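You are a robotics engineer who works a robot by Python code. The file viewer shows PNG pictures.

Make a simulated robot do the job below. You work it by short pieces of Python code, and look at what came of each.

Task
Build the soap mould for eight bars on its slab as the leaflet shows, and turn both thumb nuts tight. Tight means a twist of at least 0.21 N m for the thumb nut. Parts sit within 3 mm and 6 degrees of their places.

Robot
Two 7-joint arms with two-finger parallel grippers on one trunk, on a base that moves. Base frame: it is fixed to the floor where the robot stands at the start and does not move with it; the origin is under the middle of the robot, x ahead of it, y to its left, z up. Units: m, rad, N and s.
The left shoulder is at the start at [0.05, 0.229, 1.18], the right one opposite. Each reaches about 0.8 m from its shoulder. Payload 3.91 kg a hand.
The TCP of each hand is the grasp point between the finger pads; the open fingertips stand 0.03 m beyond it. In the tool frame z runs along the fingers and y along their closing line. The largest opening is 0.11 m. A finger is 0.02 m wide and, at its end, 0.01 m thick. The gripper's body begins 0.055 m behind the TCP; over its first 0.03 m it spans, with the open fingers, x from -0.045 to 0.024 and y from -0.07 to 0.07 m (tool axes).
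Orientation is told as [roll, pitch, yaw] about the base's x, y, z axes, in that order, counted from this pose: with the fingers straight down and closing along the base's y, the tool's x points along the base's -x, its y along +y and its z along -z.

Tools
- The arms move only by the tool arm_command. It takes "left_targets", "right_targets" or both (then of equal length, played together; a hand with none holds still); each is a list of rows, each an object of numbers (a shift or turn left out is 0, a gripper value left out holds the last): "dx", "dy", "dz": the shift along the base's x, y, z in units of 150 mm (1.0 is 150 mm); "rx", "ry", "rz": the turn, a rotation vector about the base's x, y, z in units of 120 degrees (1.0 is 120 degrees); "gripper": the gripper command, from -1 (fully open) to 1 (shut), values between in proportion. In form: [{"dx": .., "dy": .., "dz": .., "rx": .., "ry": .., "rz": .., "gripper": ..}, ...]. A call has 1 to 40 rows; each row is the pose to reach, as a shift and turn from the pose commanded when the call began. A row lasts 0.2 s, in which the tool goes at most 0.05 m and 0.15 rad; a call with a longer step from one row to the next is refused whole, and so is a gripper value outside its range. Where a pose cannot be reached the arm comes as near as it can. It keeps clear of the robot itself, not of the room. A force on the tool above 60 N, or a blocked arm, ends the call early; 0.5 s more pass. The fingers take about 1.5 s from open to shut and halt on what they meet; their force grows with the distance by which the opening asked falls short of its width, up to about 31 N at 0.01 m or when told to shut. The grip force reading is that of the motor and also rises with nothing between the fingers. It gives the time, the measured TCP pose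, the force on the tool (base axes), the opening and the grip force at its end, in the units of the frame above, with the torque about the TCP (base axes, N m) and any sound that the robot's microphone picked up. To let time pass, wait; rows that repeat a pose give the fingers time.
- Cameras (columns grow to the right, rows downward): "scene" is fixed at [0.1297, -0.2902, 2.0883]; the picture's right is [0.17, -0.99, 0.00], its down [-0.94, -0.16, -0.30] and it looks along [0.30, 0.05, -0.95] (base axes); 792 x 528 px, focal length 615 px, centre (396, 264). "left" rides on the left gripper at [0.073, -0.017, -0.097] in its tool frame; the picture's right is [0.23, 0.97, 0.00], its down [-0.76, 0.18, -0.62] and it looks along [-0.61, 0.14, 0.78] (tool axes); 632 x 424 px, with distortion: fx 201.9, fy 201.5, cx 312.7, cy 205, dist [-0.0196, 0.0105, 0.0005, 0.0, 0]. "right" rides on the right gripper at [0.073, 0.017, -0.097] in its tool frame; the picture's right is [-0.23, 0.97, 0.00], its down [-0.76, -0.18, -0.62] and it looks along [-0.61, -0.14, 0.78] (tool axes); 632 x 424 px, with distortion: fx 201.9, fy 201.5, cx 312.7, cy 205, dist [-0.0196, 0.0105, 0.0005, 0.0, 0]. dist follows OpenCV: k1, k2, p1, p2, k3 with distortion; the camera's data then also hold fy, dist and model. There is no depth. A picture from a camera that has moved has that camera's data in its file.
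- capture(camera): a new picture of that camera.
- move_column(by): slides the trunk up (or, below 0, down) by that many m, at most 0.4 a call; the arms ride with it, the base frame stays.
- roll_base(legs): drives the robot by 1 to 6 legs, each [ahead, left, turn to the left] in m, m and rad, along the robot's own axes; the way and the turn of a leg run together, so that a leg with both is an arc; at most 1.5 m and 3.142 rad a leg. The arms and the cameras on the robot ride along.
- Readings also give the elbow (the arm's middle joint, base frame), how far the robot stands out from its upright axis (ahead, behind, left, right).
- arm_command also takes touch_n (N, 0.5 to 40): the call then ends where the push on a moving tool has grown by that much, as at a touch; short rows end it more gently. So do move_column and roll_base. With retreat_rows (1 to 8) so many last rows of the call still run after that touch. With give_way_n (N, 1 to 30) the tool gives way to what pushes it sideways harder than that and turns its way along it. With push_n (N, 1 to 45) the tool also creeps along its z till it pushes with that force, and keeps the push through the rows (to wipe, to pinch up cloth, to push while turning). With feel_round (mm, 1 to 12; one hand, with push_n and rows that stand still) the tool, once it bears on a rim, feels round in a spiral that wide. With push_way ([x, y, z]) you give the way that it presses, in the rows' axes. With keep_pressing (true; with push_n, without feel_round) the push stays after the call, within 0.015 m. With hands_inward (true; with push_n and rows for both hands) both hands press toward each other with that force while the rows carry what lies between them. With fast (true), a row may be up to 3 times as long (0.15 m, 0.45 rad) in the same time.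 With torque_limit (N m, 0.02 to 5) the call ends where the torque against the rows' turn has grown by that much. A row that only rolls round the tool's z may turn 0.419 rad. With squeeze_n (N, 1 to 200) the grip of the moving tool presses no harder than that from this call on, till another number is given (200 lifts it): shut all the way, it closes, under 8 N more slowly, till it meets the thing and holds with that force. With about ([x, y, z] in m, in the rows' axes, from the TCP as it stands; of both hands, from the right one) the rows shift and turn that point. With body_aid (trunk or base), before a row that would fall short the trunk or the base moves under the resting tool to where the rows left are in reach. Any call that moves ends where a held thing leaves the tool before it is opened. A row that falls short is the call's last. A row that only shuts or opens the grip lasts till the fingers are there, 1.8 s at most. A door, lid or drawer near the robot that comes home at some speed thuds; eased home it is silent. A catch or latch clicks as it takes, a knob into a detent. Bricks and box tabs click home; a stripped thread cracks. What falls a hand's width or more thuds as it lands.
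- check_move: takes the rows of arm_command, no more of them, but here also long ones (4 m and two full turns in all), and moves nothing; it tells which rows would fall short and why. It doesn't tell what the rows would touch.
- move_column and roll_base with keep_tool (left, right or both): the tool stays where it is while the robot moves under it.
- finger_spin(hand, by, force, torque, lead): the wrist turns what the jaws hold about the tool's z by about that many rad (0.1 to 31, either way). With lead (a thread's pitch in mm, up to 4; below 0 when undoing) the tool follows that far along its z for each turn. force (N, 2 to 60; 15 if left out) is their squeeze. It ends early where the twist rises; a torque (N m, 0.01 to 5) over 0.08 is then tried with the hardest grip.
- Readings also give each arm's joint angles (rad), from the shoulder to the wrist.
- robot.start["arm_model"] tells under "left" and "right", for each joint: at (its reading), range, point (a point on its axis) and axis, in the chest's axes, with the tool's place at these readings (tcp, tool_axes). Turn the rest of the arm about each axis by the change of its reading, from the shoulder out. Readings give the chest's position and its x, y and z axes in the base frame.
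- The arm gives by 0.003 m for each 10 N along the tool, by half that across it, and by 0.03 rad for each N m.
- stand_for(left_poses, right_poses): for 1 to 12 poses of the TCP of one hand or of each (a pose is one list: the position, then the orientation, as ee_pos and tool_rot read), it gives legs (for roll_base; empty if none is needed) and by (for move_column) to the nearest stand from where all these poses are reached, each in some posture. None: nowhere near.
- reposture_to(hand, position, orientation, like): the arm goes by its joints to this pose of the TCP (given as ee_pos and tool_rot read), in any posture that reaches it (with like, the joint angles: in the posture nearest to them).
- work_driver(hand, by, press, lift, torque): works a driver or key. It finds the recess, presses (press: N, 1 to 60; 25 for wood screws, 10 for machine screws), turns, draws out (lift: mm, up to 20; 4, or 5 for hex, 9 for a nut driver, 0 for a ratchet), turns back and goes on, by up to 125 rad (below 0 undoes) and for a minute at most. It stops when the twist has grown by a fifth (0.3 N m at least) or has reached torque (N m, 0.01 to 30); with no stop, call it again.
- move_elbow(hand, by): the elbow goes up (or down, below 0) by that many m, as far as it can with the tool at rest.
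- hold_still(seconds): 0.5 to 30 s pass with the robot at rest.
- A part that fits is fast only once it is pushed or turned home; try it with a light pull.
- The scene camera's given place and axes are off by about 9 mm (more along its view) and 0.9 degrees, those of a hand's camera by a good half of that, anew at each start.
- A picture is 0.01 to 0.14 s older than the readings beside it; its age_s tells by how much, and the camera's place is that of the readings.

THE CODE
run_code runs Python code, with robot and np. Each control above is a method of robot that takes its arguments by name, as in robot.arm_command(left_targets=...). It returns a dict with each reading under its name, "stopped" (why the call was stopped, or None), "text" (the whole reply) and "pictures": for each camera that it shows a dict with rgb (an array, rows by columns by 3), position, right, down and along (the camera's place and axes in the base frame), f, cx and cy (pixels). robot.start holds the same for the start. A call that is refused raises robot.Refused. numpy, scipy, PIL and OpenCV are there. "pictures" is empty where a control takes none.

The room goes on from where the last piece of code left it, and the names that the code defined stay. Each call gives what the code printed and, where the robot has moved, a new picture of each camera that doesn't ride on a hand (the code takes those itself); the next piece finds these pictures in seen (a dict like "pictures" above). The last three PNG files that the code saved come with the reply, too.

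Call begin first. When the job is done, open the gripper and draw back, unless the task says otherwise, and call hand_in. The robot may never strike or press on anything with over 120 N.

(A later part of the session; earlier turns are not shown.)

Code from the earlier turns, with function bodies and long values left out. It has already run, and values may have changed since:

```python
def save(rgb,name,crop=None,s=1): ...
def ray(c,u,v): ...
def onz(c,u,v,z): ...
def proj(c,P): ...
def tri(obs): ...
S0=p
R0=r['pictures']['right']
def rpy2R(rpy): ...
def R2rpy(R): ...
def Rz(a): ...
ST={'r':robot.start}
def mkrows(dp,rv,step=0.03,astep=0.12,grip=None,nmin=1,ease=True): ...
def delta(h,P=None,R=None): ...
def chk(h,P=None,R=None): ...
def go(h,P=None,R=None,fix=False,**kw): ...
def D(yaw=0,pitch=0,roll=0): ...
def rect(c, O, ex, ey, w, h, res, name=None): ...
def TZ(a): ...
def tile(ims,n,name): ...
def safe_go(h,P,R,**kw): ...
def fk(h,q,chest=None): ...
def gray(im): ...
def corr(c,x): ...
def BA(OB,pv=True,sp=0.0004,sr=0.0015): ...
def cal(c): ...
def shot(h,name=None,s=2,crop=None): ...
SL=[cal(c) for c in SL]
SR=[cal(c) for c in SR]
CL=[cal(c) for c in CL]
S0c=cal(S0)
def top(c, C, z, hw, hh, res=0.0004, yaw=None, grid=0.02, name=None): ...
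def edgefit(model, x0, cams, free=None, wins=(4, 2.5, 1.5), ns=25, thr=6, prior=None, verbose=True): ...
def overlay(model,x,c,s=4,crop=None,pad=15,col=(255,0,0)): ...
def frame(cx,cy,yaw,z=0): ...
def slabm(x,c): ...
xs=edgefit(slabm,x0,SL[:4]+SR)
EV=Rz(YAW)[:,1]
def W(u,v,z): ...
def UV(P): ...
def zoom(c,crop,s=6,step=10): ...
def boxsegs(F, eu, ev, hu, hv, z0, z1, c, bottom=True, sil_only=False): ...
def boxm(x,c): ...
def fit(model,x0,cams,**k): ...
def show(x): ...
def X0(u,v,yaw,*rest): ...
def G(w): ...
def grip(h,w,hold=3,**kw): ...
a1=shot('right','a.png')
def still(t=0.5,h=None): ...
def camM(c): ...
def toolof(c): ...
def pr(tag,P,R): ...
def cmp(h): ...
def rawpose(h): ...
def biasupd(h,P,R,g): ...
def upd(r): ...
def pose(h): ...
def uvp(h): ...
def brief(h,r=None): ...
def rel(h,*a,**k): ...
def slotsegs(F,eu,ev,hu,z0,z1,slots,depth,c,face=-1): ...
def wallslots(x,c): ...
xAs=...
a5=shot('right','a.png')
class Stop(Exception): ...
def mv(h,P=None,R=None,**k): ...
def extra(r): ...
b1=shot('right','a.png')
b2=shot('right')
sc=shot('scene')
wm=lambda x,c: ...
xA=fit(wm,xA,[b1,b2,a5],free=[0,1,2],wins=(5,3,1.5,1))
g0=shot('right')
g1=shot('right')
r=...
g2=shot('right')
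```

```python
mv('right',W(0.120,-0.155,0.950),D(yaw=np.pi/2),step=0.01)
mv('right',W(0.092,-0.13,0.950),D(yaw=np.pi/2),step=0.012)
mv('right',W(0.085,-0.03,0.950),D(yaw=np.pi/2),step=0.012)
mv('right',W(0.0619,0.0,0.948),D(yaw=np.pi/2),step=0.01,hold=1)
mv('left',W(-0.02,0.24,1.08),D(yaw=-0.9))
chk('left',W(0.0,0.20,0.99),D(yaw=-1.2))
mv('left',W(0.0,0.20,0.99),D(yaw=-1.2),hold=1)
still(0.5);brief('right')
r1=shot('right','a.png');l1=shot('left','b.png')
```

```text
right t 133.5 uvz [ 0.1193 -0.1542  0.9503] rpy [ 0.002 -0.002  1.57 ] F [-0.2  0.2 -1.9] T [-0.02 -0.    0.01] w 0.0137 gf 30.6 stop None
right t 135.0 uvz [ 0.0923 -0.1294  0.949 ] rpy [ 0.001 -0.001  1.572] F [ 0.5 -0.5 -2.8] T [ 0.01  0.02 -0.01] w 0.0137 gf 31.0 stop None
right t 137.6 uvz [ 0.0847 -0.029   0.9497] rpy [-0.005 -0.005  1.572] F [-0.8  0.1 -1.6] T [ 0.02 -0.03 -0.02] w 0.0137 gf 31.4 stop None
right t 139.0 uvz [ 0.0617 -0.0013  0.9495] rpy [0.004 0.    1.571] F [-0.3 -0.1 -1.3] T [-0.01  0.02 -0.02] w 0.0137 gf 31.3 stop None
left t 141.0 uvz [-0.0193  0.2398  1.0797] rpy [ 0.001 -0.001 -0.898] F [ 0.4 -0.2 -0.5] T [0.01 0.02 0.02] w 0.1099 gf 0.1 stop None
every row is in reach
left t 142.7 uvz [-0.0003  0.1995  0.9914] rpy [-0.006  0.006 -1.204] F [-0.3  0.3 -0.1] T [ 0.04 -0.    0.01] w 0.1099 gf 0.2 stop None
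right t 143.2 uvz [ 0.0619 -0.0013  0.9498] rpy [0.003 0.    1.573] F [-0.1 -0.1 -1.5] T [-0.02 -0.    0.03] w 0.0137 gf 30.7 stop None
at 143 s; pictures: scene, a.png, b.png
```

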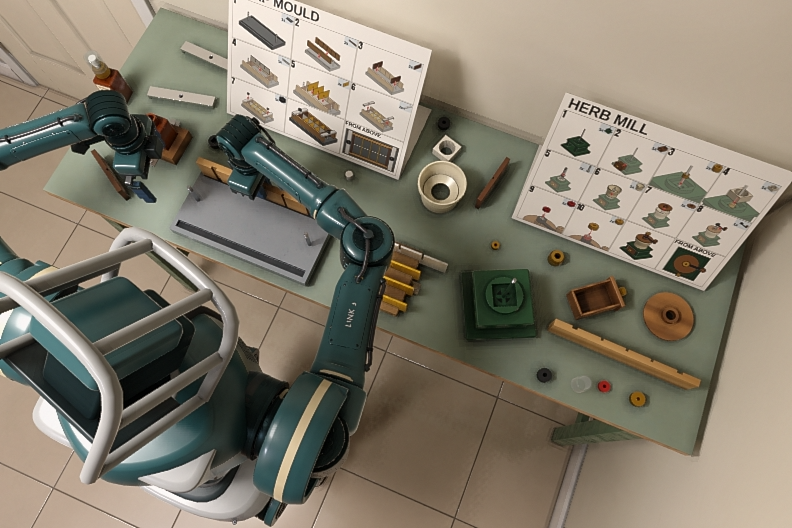

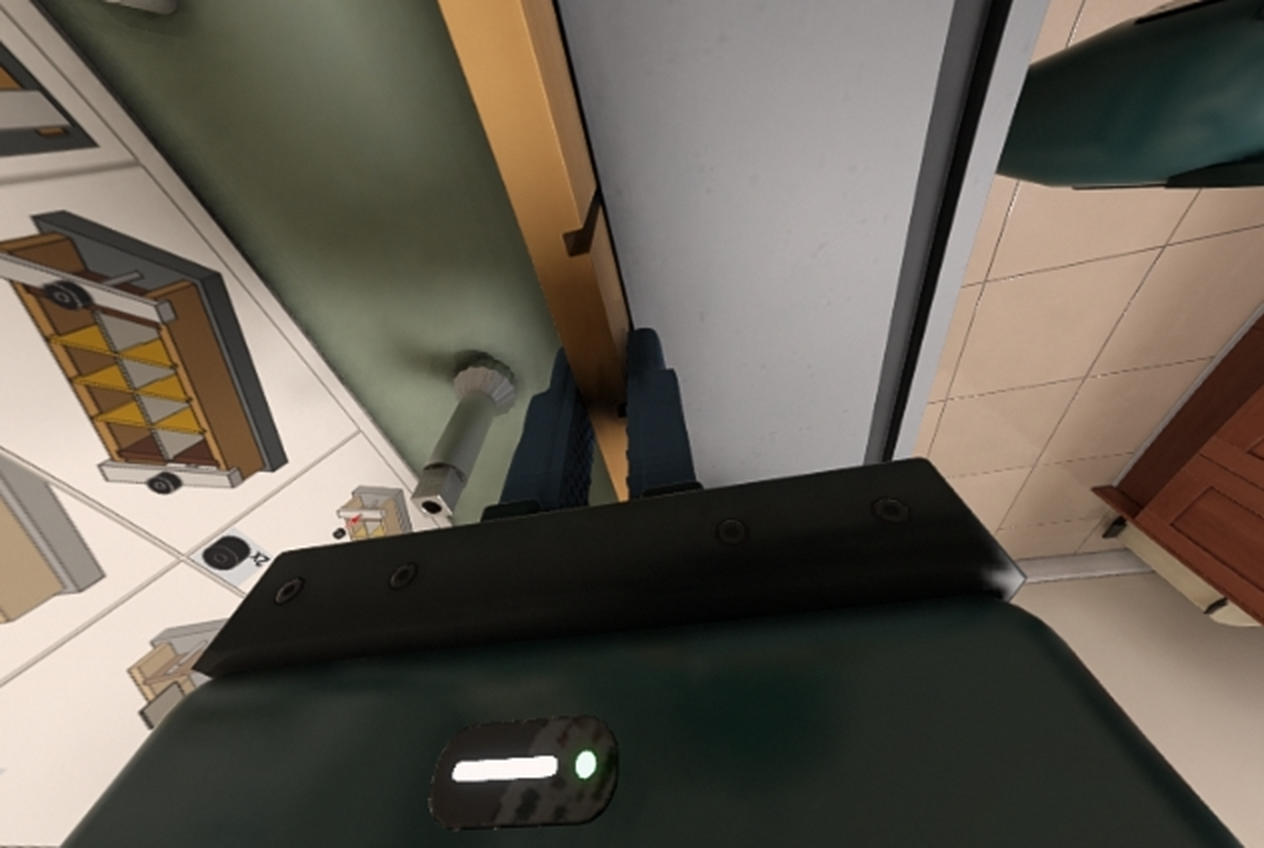

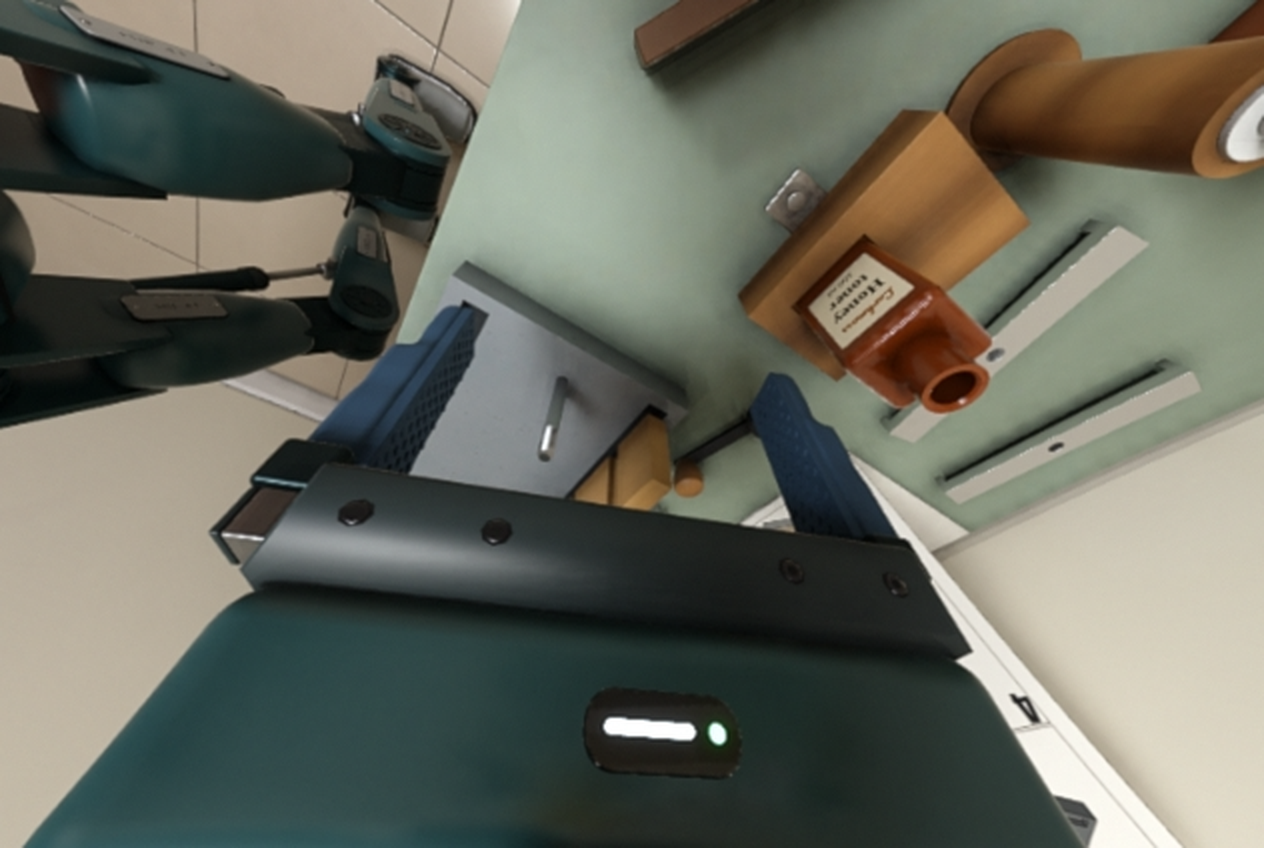

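```python
mv('left',W(0.0,0.20,1.04),D(yaw=-0.6))
mv('left',W(0.05,0.17,1.0),D(yaw=-0.2,pitch=-0.35),hold=1)
still(0.5);brief('right')
r1=shot('right');l1=shot('left','b.png')
def slabm2(x,c):
    F,eu,ev=frame(x[0],x[1],x[2],x[3]);gi,go_,gl=x[4:7];S=slabm(x,c)
    hu,hv=x[7:9]
    for s in (1,-1): S+=[(F(s*hu,-hv),F(s*hu,hv)),(F(-hu,s*hv),F(hu,s*hv))]
    return S
xs9=fit(slabm2,[*xs,0.0795,0.1555],SL[:4]+SR+[b1,b2],wins=(2,1.5,1));show(xs9)
xw=np.array(xA);xw[:3]=X0(0.062,-0.001,0);xw[5]=0.895;xw[6]=0.9494
tile([overlay(lambda x,c:wm(xw,c)+slabm2(xs9,c),None,r1,3,crop=(200,0,540,260)),overlay(lambda x,c:wm(xw,c)+slabm2(xs9,c),None,l1,4,crop=(60,0,400,240))],1,'t.png')
```

```text
left t 145.0 uvz [-0.0002  0.2003  1.0397] rpy [ 0.002 -0.008 -0.597] F [-0.7  0.3  0.5] T [ 0.   -0.02  0.01] w 0.1099 gf 0.0 stop None
left t 146.7 uvz [0.0501 0.1705 0.9995] rpy [ 0.004 -0.345 -0.205] F [-1.1 -0.5  0.8] T [ 0.   -0.02  0.01] w 0.1099 gf 0.0 stop None
right t 147.2 uvz [ 0.0625 -0.0012  0.9488] rpy [0.002 0.    1.571] F [ 0.3  0.1 -1.6] T [-0.02 -0.05 -0.02] w 0.0137 gf 31.5 stop None
n 1701 med res 0.237 x [ 0.5537  0.0695 -0.2219  0.8878  0.0545  0.0696  0.1455  0.0799  0.1546]
  uv [ 0.0001 -0.0002] yaw-YAW 0.0003 rest [0.8878 0.0545 0.0696 0.1455 0.0799 0.1546]
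at 147 s; pictures: scene, b.png, t.png
```

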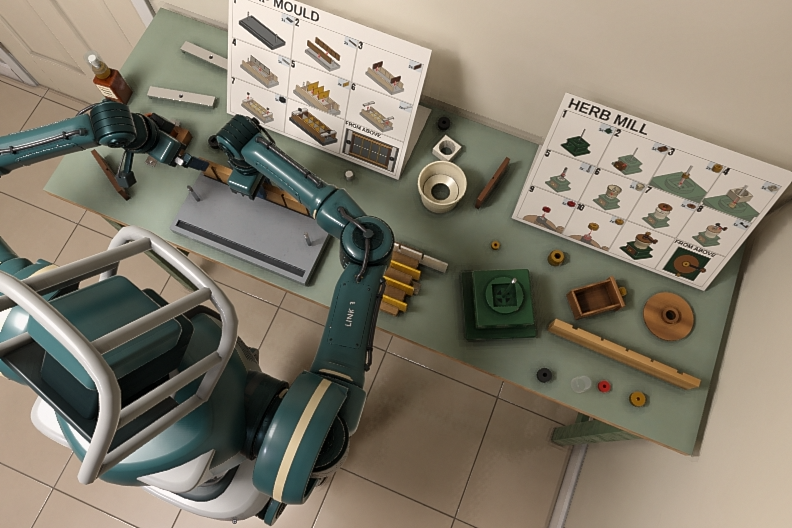

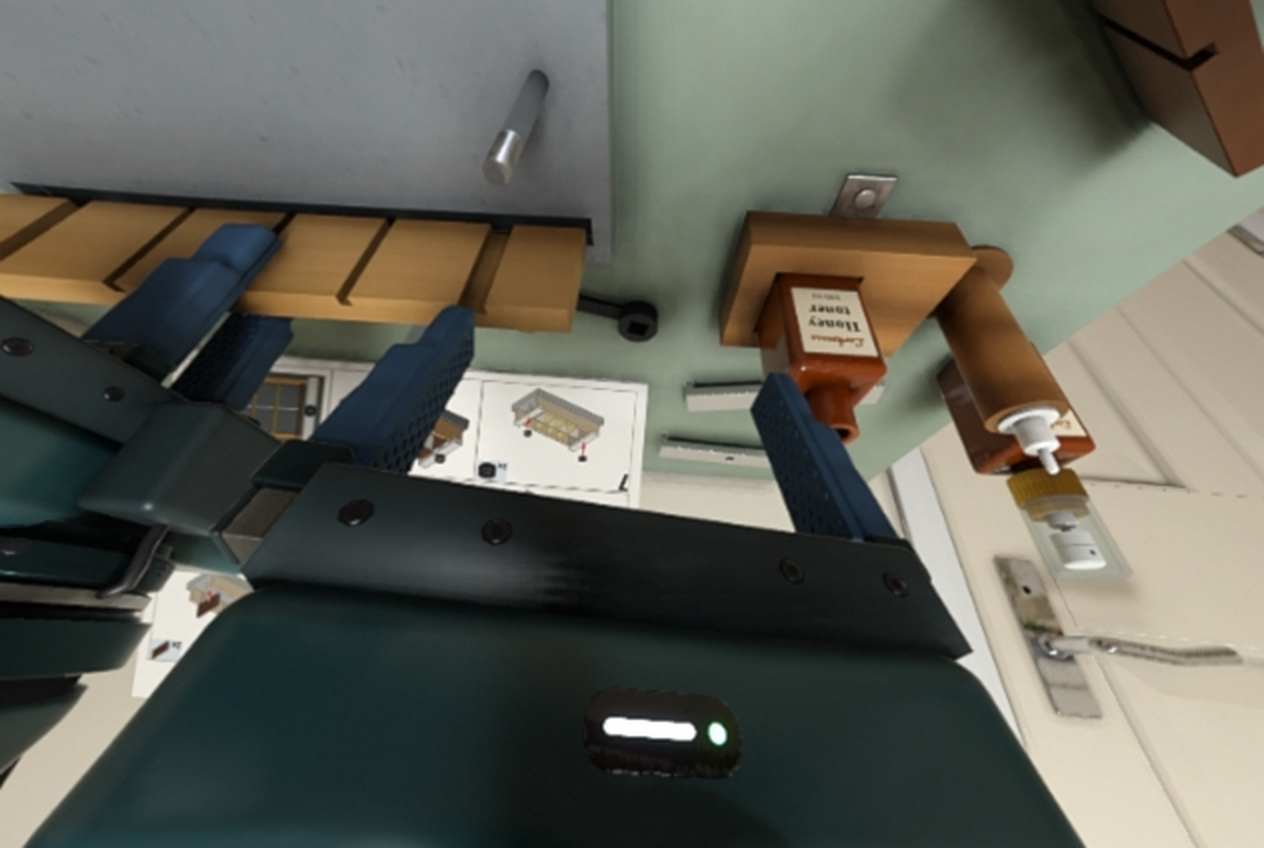

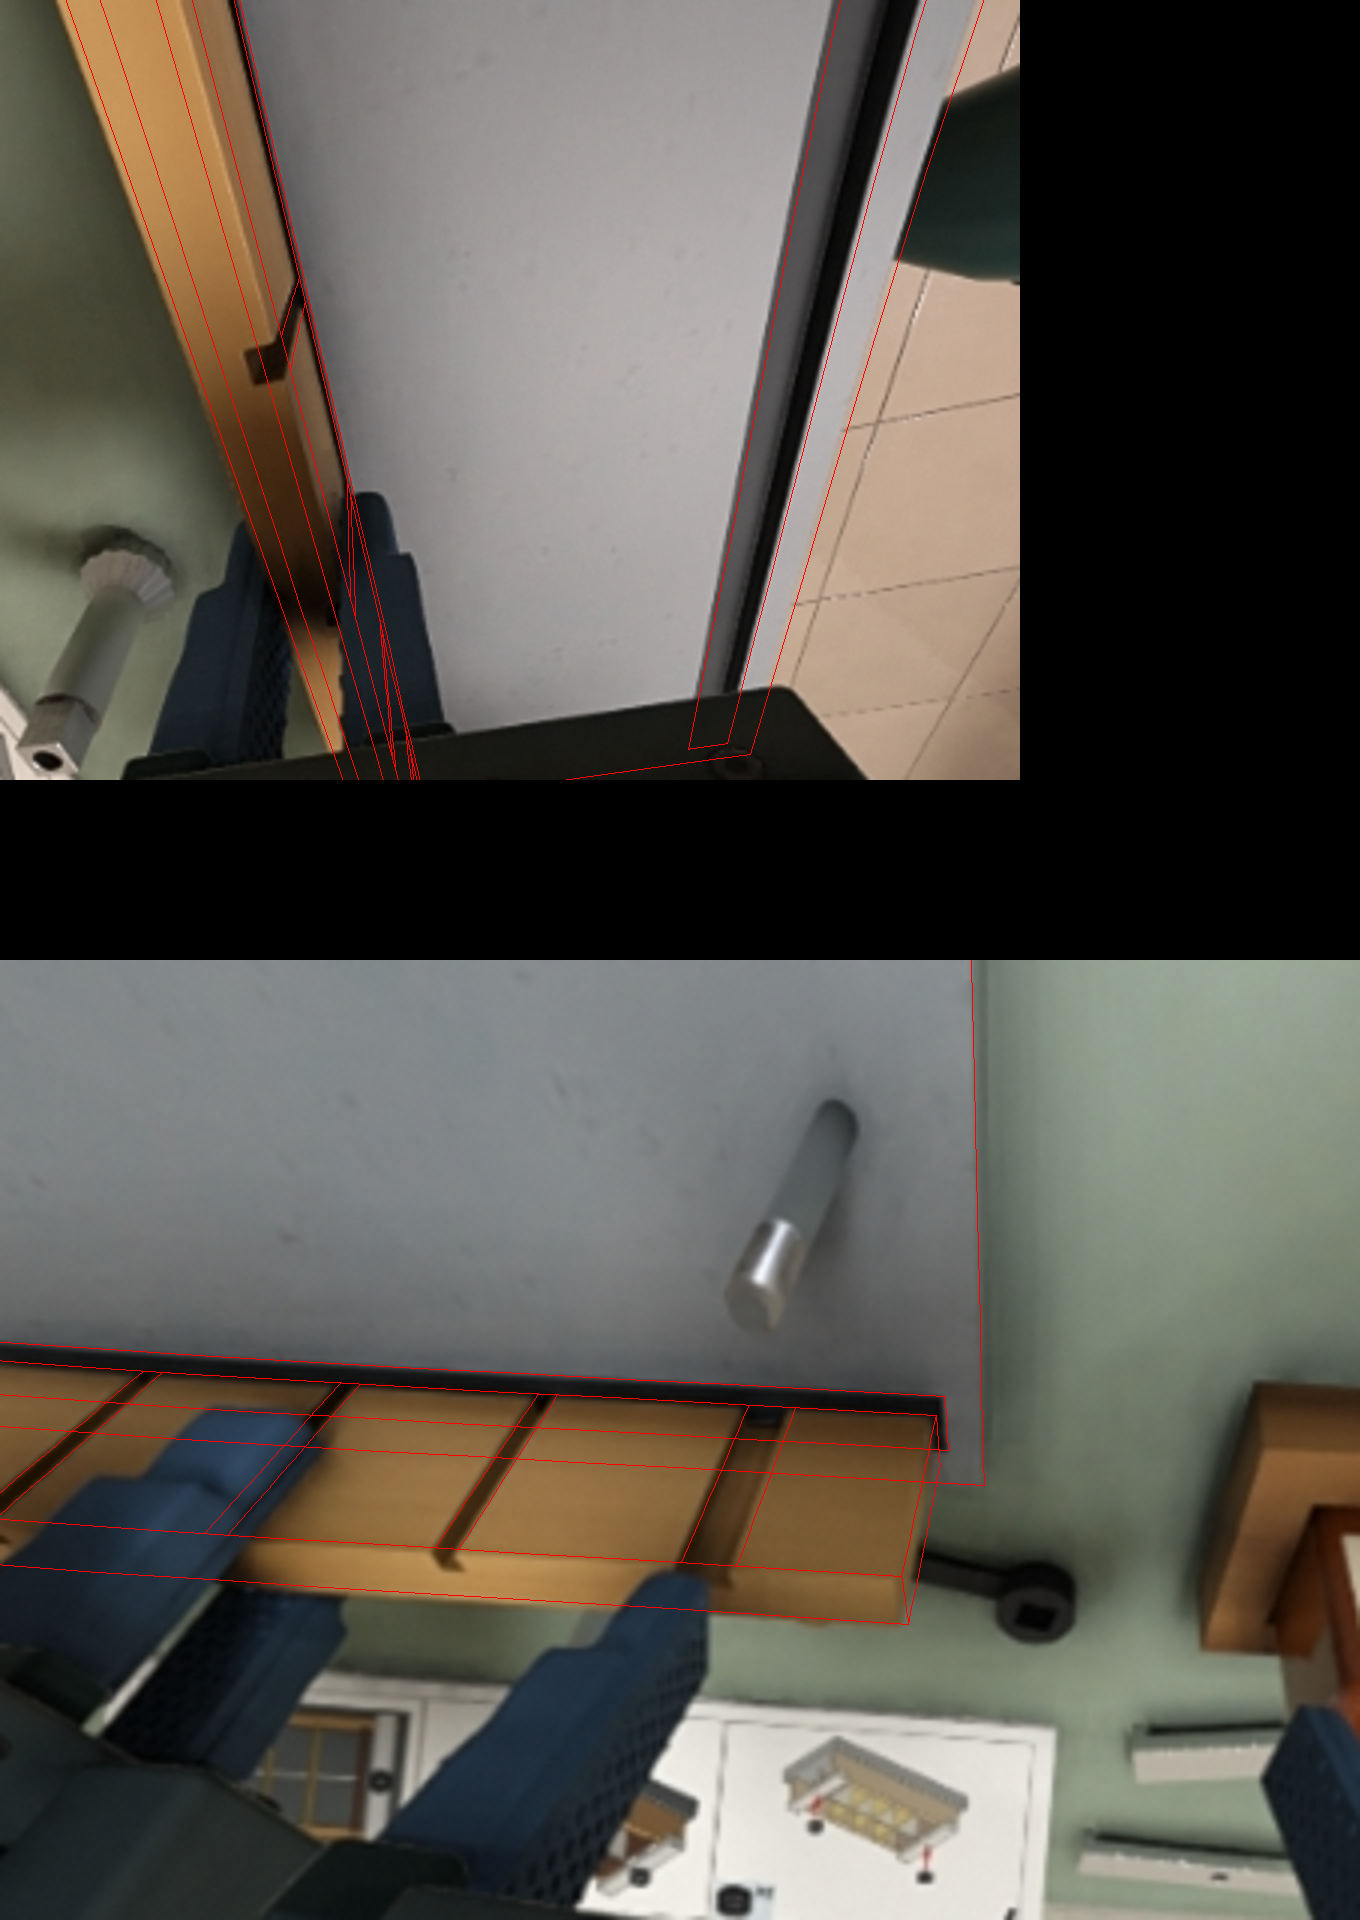

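```python
rel('right',EV*0.0013+np.array([0,0,-0.004]),step=0.002)
l2=shot('left')
r=rel('right',(0,0,-0.02),step=0.002,touch_n=5,ease=False)
still(0.5);brief('right')
l3=shot('left');r3=shot('right')
tile([zoom(c,(130,60,330,180),6,20) for c in (l2,l3)],1,'t.png')
```

```text
right t 148.3 uvz [0.0623 0.     0.944 ] rpy [0.001 0.    1.573] F [-0.1  0.2 -1.6] T [ 0.05  0.01 -0.03] w 0.0137 gf 30.8 stop None
right t 150.5 uvz [0.0623 0.0004 0.9337] rpy [ 0.002 -0.003  1.574] F [ 0.1 -0.2  0.6] T [ 0.04 -0.01 -0.02] w 0.0137 gf 30.8 stop stopped in row 8 (right hand): the force on the tool changed by as much as was asked; the commanded pose now lies on the row's line, as far along as the tool got
right t 151.0 uvz [0.0622 0.0004 0.9336] rpy [ 0.002 -0.003  1.574] F [-0.4 -0.2  0.3] T [0.09 0.02 0.  ] w 0.0137 gf 30.5 stop None
at 151 s; pictures: scene, t.png
```

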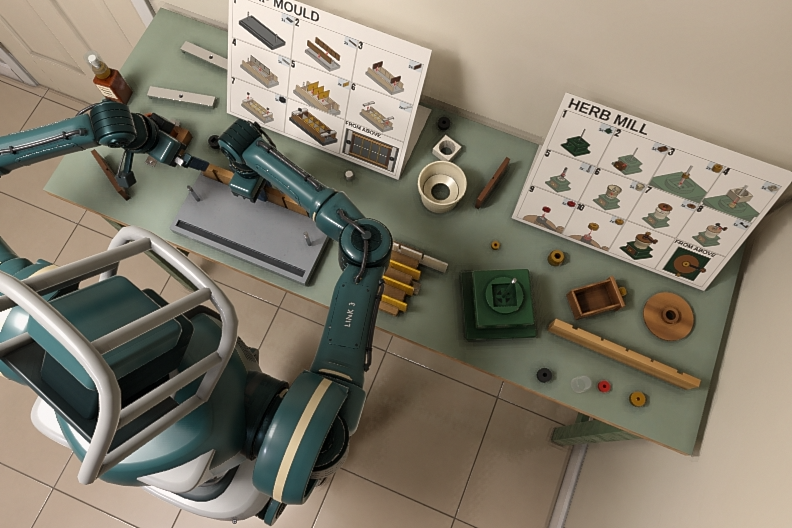

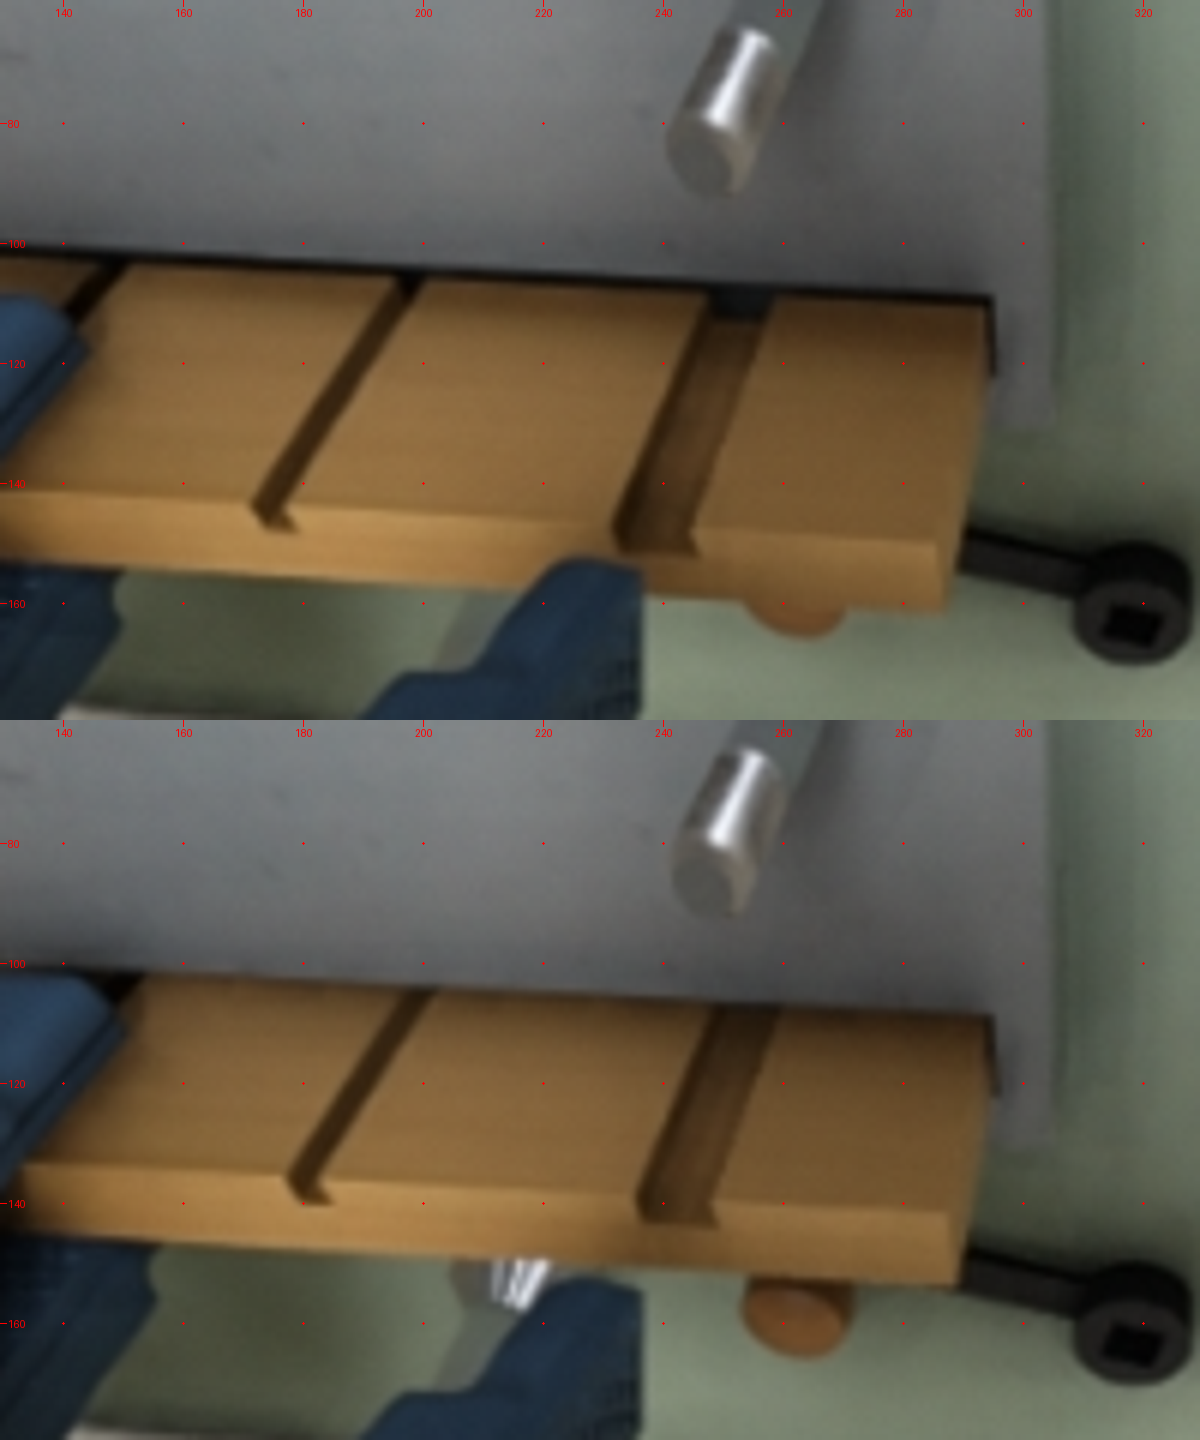

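```python
r=rel('right',(0,0,-0.008),step=0.001,touch_n=12,ease=False)
still(0.5);brief('right')
assert pose('right')[0][2]>0.929
grip('right',0.035)
mv('right',W(0.062,0.0,1.02),step=0.015)
mv('left',W(-0.03,0.26,1.08),D(yaw=-0.3))
mv('right',W(0.03,-0.06,1.06),D(yaw=0.2),grip=-1,hold=1)
c1=shot('right','a.png');c2=shot('left')
xw=np.array(xA);xw[:3]=X0(0.062,0,0);xw[5]=0.888;xw[6]=0.934
xw=fit(wm,xw,[c1,c2],free=[0,1,2,6],wins=(2,1.5,1));show(xw)
```

```text
right t 153.1 uvz [0.0625 0.0002 0.9337] rpy [ 0.001 -0.002  1.572] F [0.2 0.4 0.8] T [ 0.03 -0.01  0.02] w 0.0137 gf 30.9 stop stopped in row 8 (right hand): the force on the tool changed by as much as was asked; the commanded pose now lies on the row's line, as far along as the tool got
right t 153.6 uvz [0.0626 0.0002 0.9338] rpy [ 0.001 -0.002  1.572] F [0.4 0.2 0.1] T [ 0.06 -0.02  0.02] w 0.0137 gf 30.5 stop None
right t 154.5 uvz [ 0.0616 -0.0004  0.9334] rpy [-0.002  0.007  1.572] F [0.3 0.  0.2] T [ 0.02 -0.03 -0.02] w 0.0345 gf 0.0 stop None
right t 156.5 uvz [0.0627 0.0005 1.02  ] rpy [-0.002  0.007  1.572] F [1.  1.1 0.2] T [ 0.02 -0.02  0.01] w 0.0345 gf 0.1 stop None
left t 158.3 uvz [-0.0309  0.2604  1.0796] rpy [ 0.004 -0.002 -0.3  ] F [-0.2 -0.5  0.8] T [-0.05 -0.02  0.01] w 0.1099 gf 0.0 stop None
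right t 161.6 uvz [ 0.0298 -0.0611  1.0605] rpy [ 0.001 -0.008  0.199] F [-0.6  0.3  0.1] T [-0.   -0.03  0.  ] w 0.1102 gf 0.0 stop None
n 330 med res 0.32 x [ 0.614   0.056  -0.2161  0.007   0.1452  0.888   0.9347  0.0499  0.1054  0.0025  0.0057]
  uv [ 0.0619 -0.    ] yaw-YAW 0.0061 rest [0.007  0.1452 0.888  0.9347 0.0499 0.1054 0.0025 0.0057]
at 162 s; pictures: scene, a.png
```

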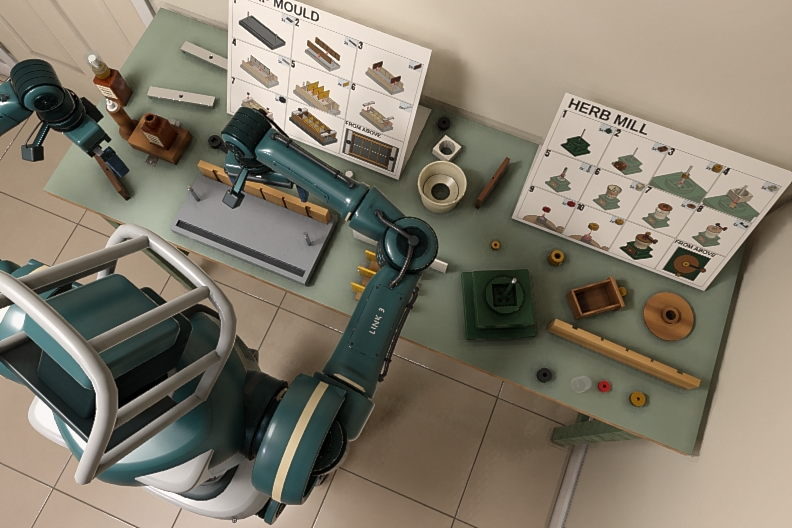

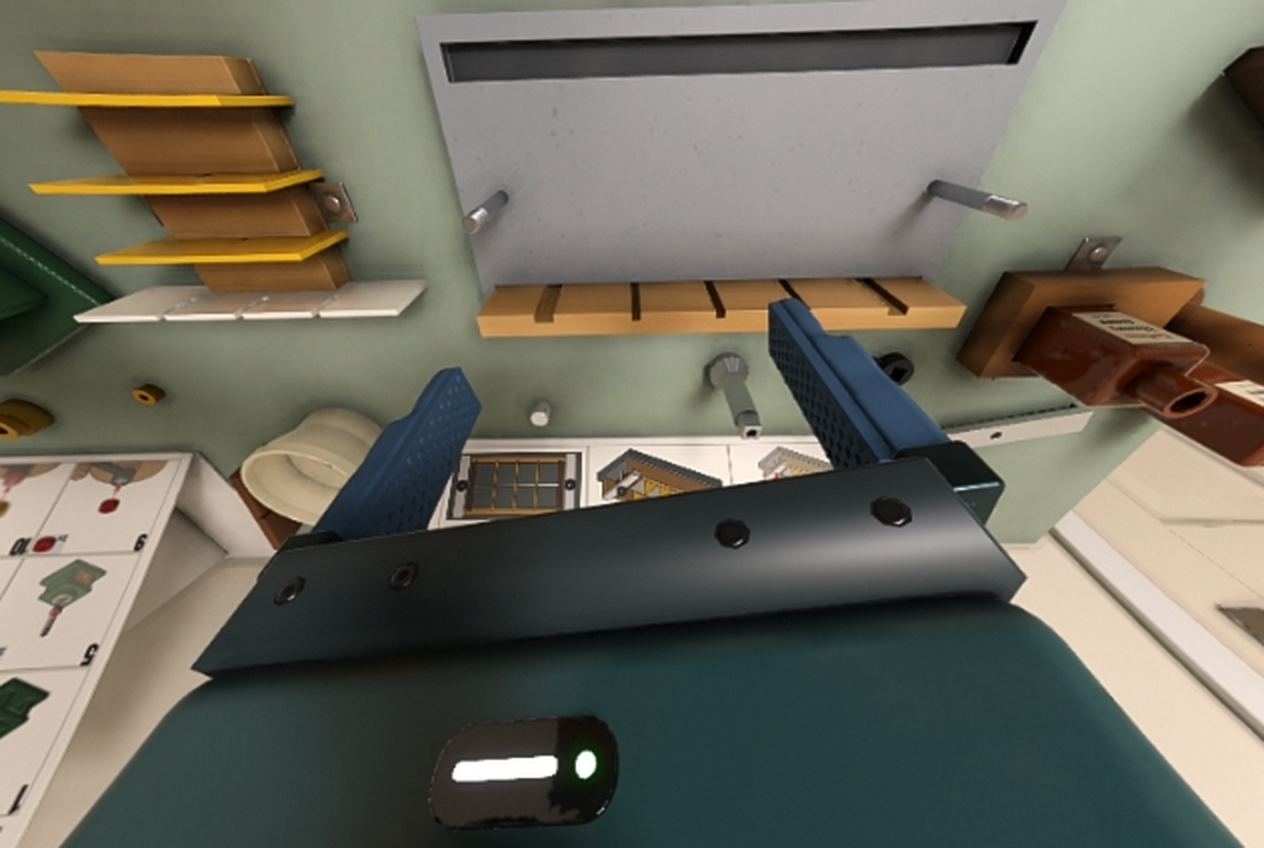

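```python
print('mill shaft top',UV(tri([(SR[3],21,211),(S0c,513.5,281),(cal(dict(R0,hand='right')),273,245)])[0]))
for nm,(u,v) in dict(wallB_L=(554,321),wallB_R=(699,381),nut1=(544,374)).items(): print(nm,UV(onz(S0c,u,v,0.914 if 'wall' in nm else 0.872)))
mv('right',W(0.0,-0.35,1.13),D(yaw=0.2))
chk('right',W(0.0,-0.72,1.08),D(yaw=0.0))
chk('right',W(0.02,-0.79,0.914),D(yaw=np.pi/2))
chk('right',W(0.02,-0.79,0.914),D(yaw=-np.pi/2))
print(ST['r']['right_joint angles'])
```

```text
mill shaft top [ 0.0302 -0.5302  1.0491]
wallB_L [ 0.0302 -0.6433  0.914 ]
wallB_R [ 0.0249 -0.9339  0.914 ]
nut1 [-0.0659 -0.6648  0.872 ]
right t 164.4 uvz [ 0.0008 -0.3482  1.1291] rpy [0.003 0.002 0.202] F [ 0.5 -0.6  0.2] T [ 0.01 -0.01  0.02] w 0.1102 gf 0.1 stop None
every row is in reach
every row is in reach
every row is in reach
[1.787, 0.986, -1.389, 1.976, 1.836, -1.85, 0.836]
at 164 s; pictures: scene
```

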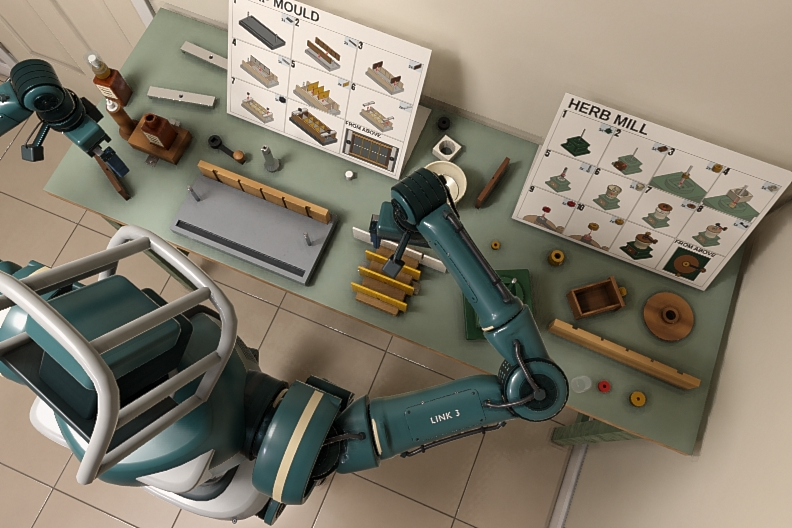

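```python
def elb(h): print('  elbow',UV(ST['r'][h+'_elbow']),ST['r'][h+'_joint angles'])
mv('right',W(-0.04,-0.70,1.13),D(yaw=0.1));elb('right')
mv('right',W(0.0,-0.77,1.05),D(yaw=0.1),hold=1);elb('right')
d1=shot('right','a.png')
mv('right',W(0.05,-0.77,1.05),D(yaw=0.9),hold=1);elb('right')
d2=shot('right')
mv('right',W(0.027,-0.789,1.03),D(yaw=np.pi/2),hold=1);elb('right')
d3=shot('right','b.png')
xB=np.array(xA);xB[:3]=X0(0.0275-0.003,-0.789,np.pi-0.018)
tile([overlay(wm,xB,c,700) for c in (d1,d2,d3)],2,'t.png')
```

```text
right t 167.7 uvz [-0.0415 -0.7007  1.13  ] rpy [-0.004  0.     0.104] F [-0.3  0.4  0.1] T [0.03 0.02 0.  ] w 0.1102 gf 0.0 stop None
  elbow [-0.3133 -0.6471  1.1991] [1.714, 1.525, -1.288, 1.421, 1.506, -1.991, -0.222]
right t 169.4 uvz [ 0.0004 -0.7694  1.0506] rpy [0.    0.003 0.098] F [-0.3  0.  -0.5] T [0.   0.03 0.  ] w 0.1102 gf 0.0 stop None
  elbow [-0.2642 -0.6408  1.1993] [1.573, 1.381, -1.391, 1.002, 1.471, -1.726, -0.485]
right t 171.6 uvz [ 0.0494 -0.7697  1.0499] rpy [ 0.003 -0.005  0.9  ] F [-0.2 -0.8 -0.3] T [-0.02 -0.03  0.05] w 0.1102 gf 0.0 stop None
  elbow [-0.207  -0.6179  1.2025] [1.628, 1.175, -1.45, 0.707, 1.457, -1.702, -1.374]
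right t 173.8 uvz [ 0.0278 -0.7901  1.0292] rpy [-0.003  0.001  1.569] F [ 0.3  0.2 -0.9] T [-0.01  0.03  0.01] w 0.1102 gf 0.0 stop None
  elbow [-0.2245 -0.6279  1.1927] [1.559, 1.236, -1.421, 0.726, 1.464, -1.656, -2.084]
at 174 s; pictures: scene, a.png, b.png, t.png
```

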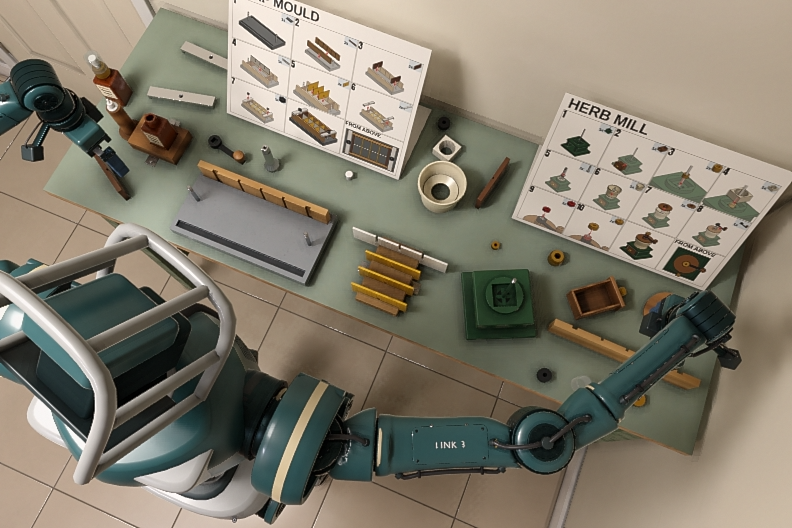

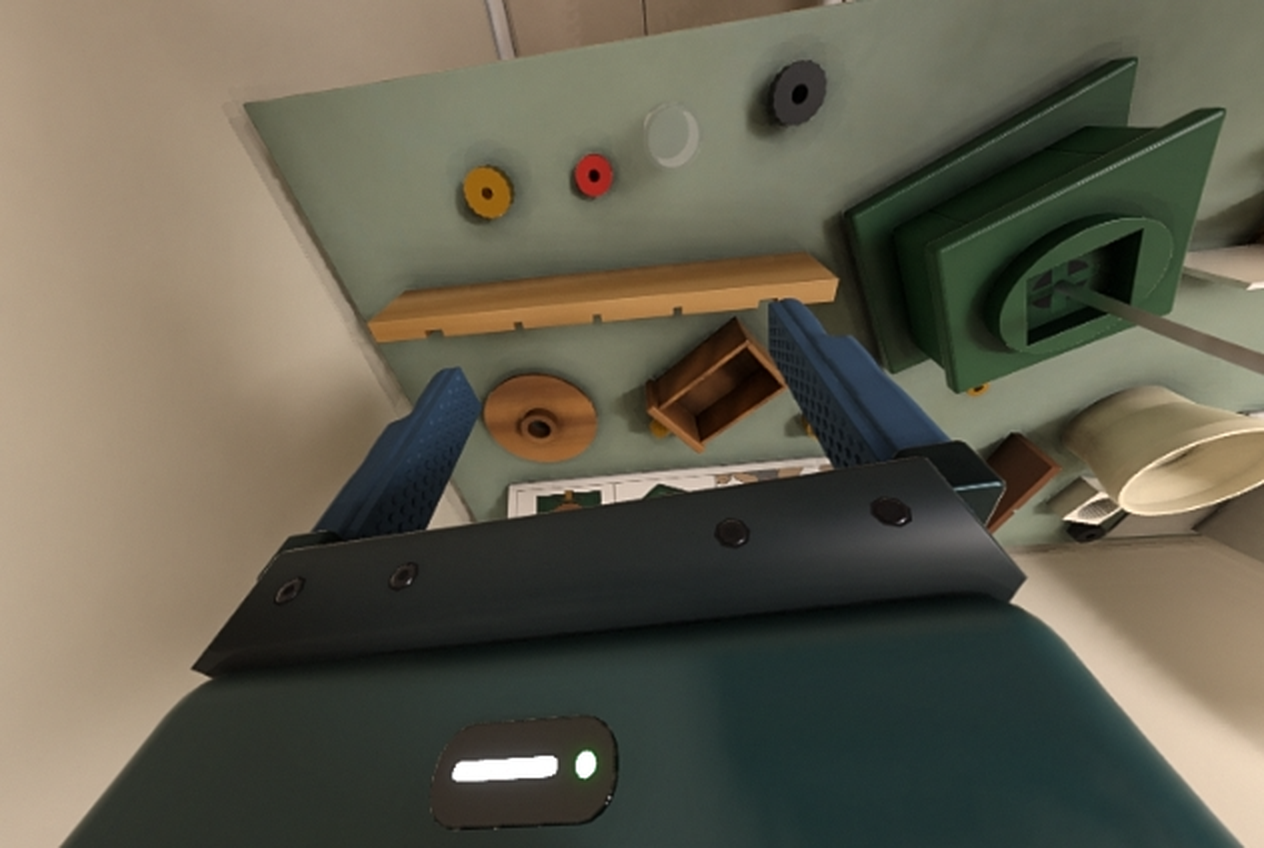

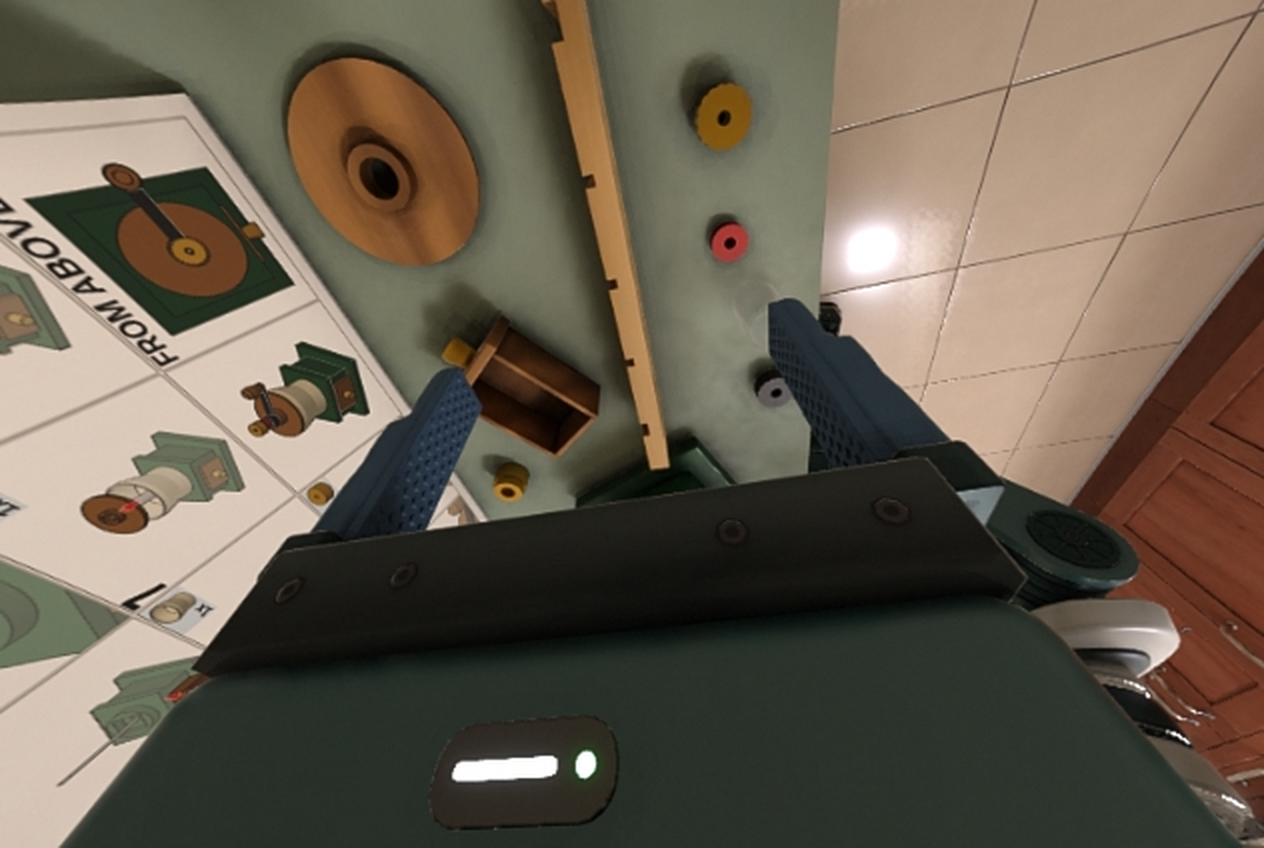

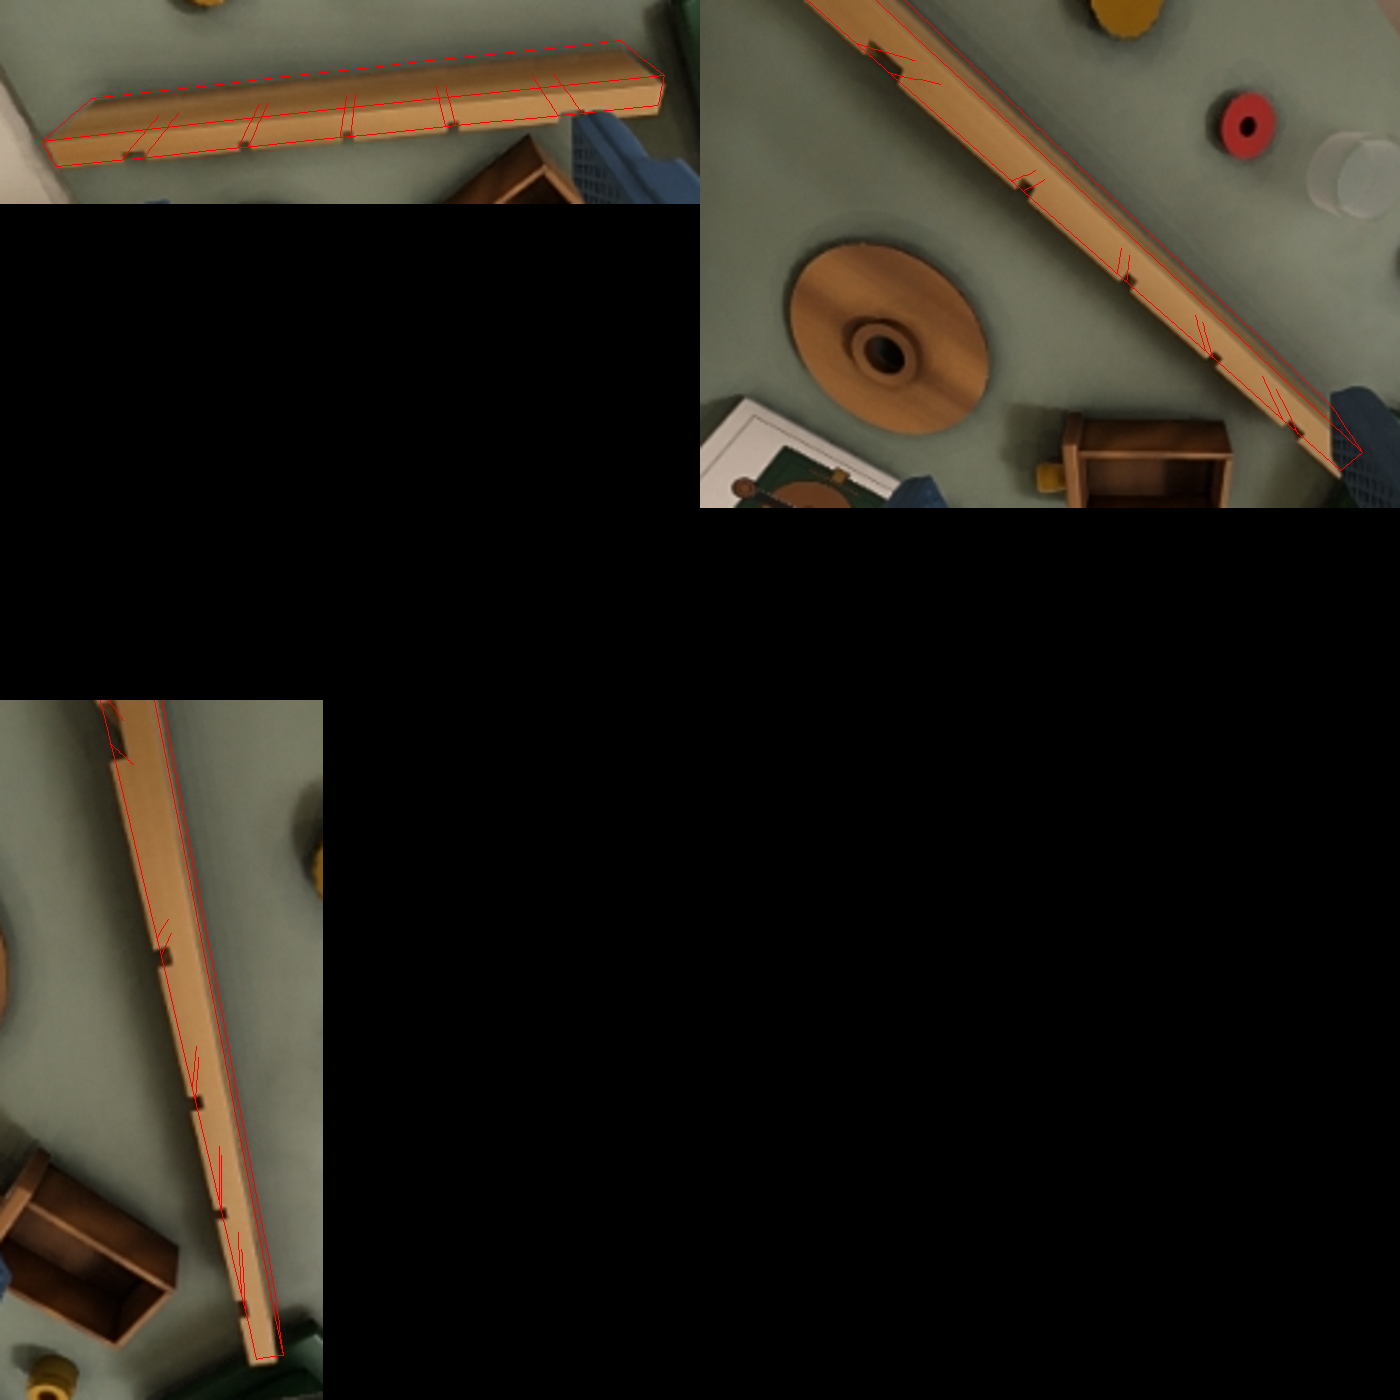

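```python
def notches(x,c,dep=0.004):
    F,eu,ev=frame(x[0],x[1],x[2]);p1,p2,w1,w2=x[7:11];S=[]
    for vc,hw in [(0,w1),(p1,w1),(-p1,w1),(p2,w2),(-p2,w2)]:
        for e in (1,-1): S.append((F(-x[3],vc+e*hw,x[6]),F(-x[3]+dep,vc+e*hw,x[6]),e*ev))
    return S
wn=lambda x,c:boxm(x,c)+notches(x,c)
xB[:3]=X0(0.028,-0.788,np.pi-0.03)
xB=fit(wn,xB,[d1,d2,d3],free=[0,1,2],wins=(4,2,1.5,1));show(xB)
for c in (d1,d2,d3): show(fit(wn,xB,[c],free=[0,1,2],wins=(1.5,1),verbose=False))
tile([overlay(wn,xB,c,700) for c in (d1,d2,d3)],3,'t.png')
print('mill top corner',UV(tri([(d1,612,55),(SR[3],147,65),(S0c,473,270)])[0]),UV(tri([(d1,464,123),(S0c,535,324)])[0]),UV(tri([(d1,612,55),(S0c,472.5,325)])[0]))
print('nut1',UV(tri([(d1,399.5,46.5),(d3,387.5,196.5)])[0]))
```

```text
n 254 med res 0.26 x [ 0.4062 -0.7048  2.8919  0.007   0.1452  0.8596  0.914   0.0499  0.1054  0.0025  0.0057]
  uv [ 0.0269 -0.788 ] yaw-YAW 3.1141 rest [0.007  0.1452 0.8596 0.914  0.0499 0.1054 0.0025 0.0057]
  uv [ 0.0272 -0.788 ] yaw-YAW 3.1135 rest [0.007  0.1452 0.8596 0.914  0.0499 0.1054 0.0025 0.0057]
  uv [ 0.0266 -0.786 ] yaw-YAW 3.115 rest [0.007  0.1452 0.8596 0.914  0.0499 0.1054 0.0025 0.0057]
  uv [ 0.027  -0.7854] yaw-YAW 3.1127 rest [0.007  0.1452 0.8596 0.914  0.0499 0.1054 0.0025 0.0057]
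mill top corner [-0.0119 -0.4677  0.9281] [ 0.0052 -0.6083  0.9321] [-0.0376 -0.4983  0.9249]
nut1 [-0.0646 -0.6653  0.8809]
at 174 s; pictures: none, as the robot has not moved
```

```python
RB=D(yaw=np.pi/2-0.028)
mv('right',W(0.027,-0.787,0.97),RB,grip=G(0.036),hold=1)
mv('right',W(0.027,-0.787,0.9145),RB,touch_n=6,step=0.012);elb('right')
grip('right',0.0)
g0=shot('right');PG=pose('right')
rel('right',(0,0,0.006),step=0.003,hold=2)
still(1);brief('right')
g2=shot('right')
tile([zoom(g,(210,0,400,260),3,20) for g in (g1,g0,g2)],3,'t.png')
```

```text
right t 174.9 uvz [ 0.027  -0.7872  0.9697] rpy [0.    0.002 1.545] F [-0.   1.  -0.1] T [-0.    0.01  0.03] w 0.0425 gf 0.0 stop None
right t 177.5 uvz [ 0.028  -0.7864  0.9147] rpy [0.    0.001 1.546] F [-0.7 -0.3  0.2] T [ 0.   -0.01 -0.01] w 0.0365 gf 0.1 stop None
  elbow [-0.2194 -0.623   1.1562] [1.283, 1.204, -1.452, 0.693, 1.62, -1.395, -2.066]
right t 178.6 uvz [ 0.0278 -0.7868  0.9148] rpy [0.    0.001 1.544] F [ 0.3 -0.2 -0.1] T [ 0.01 -0.01  0.01] w 0.0138 gf 31.1 stop None
right t 179.7 uvz [ 0.0279 -0.7865  0.921 ] rpy [0.001 0.001 1.547] F [-0.1 -0.2 -1.2] T [-0.03  0.02  0.  ] w 0.0138 gf 30.9 stop None
right t 180.7 uvz [ 0.0276 -0.7871  0.921 ] rpy [0.001 0.001 1.545] F [-0.1  0.1 -1.6] T [ 0.02 -0.02  0.01] w 0.0138 gf 31.1 stop None
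at 181 s; pictures: scene, t.png
```

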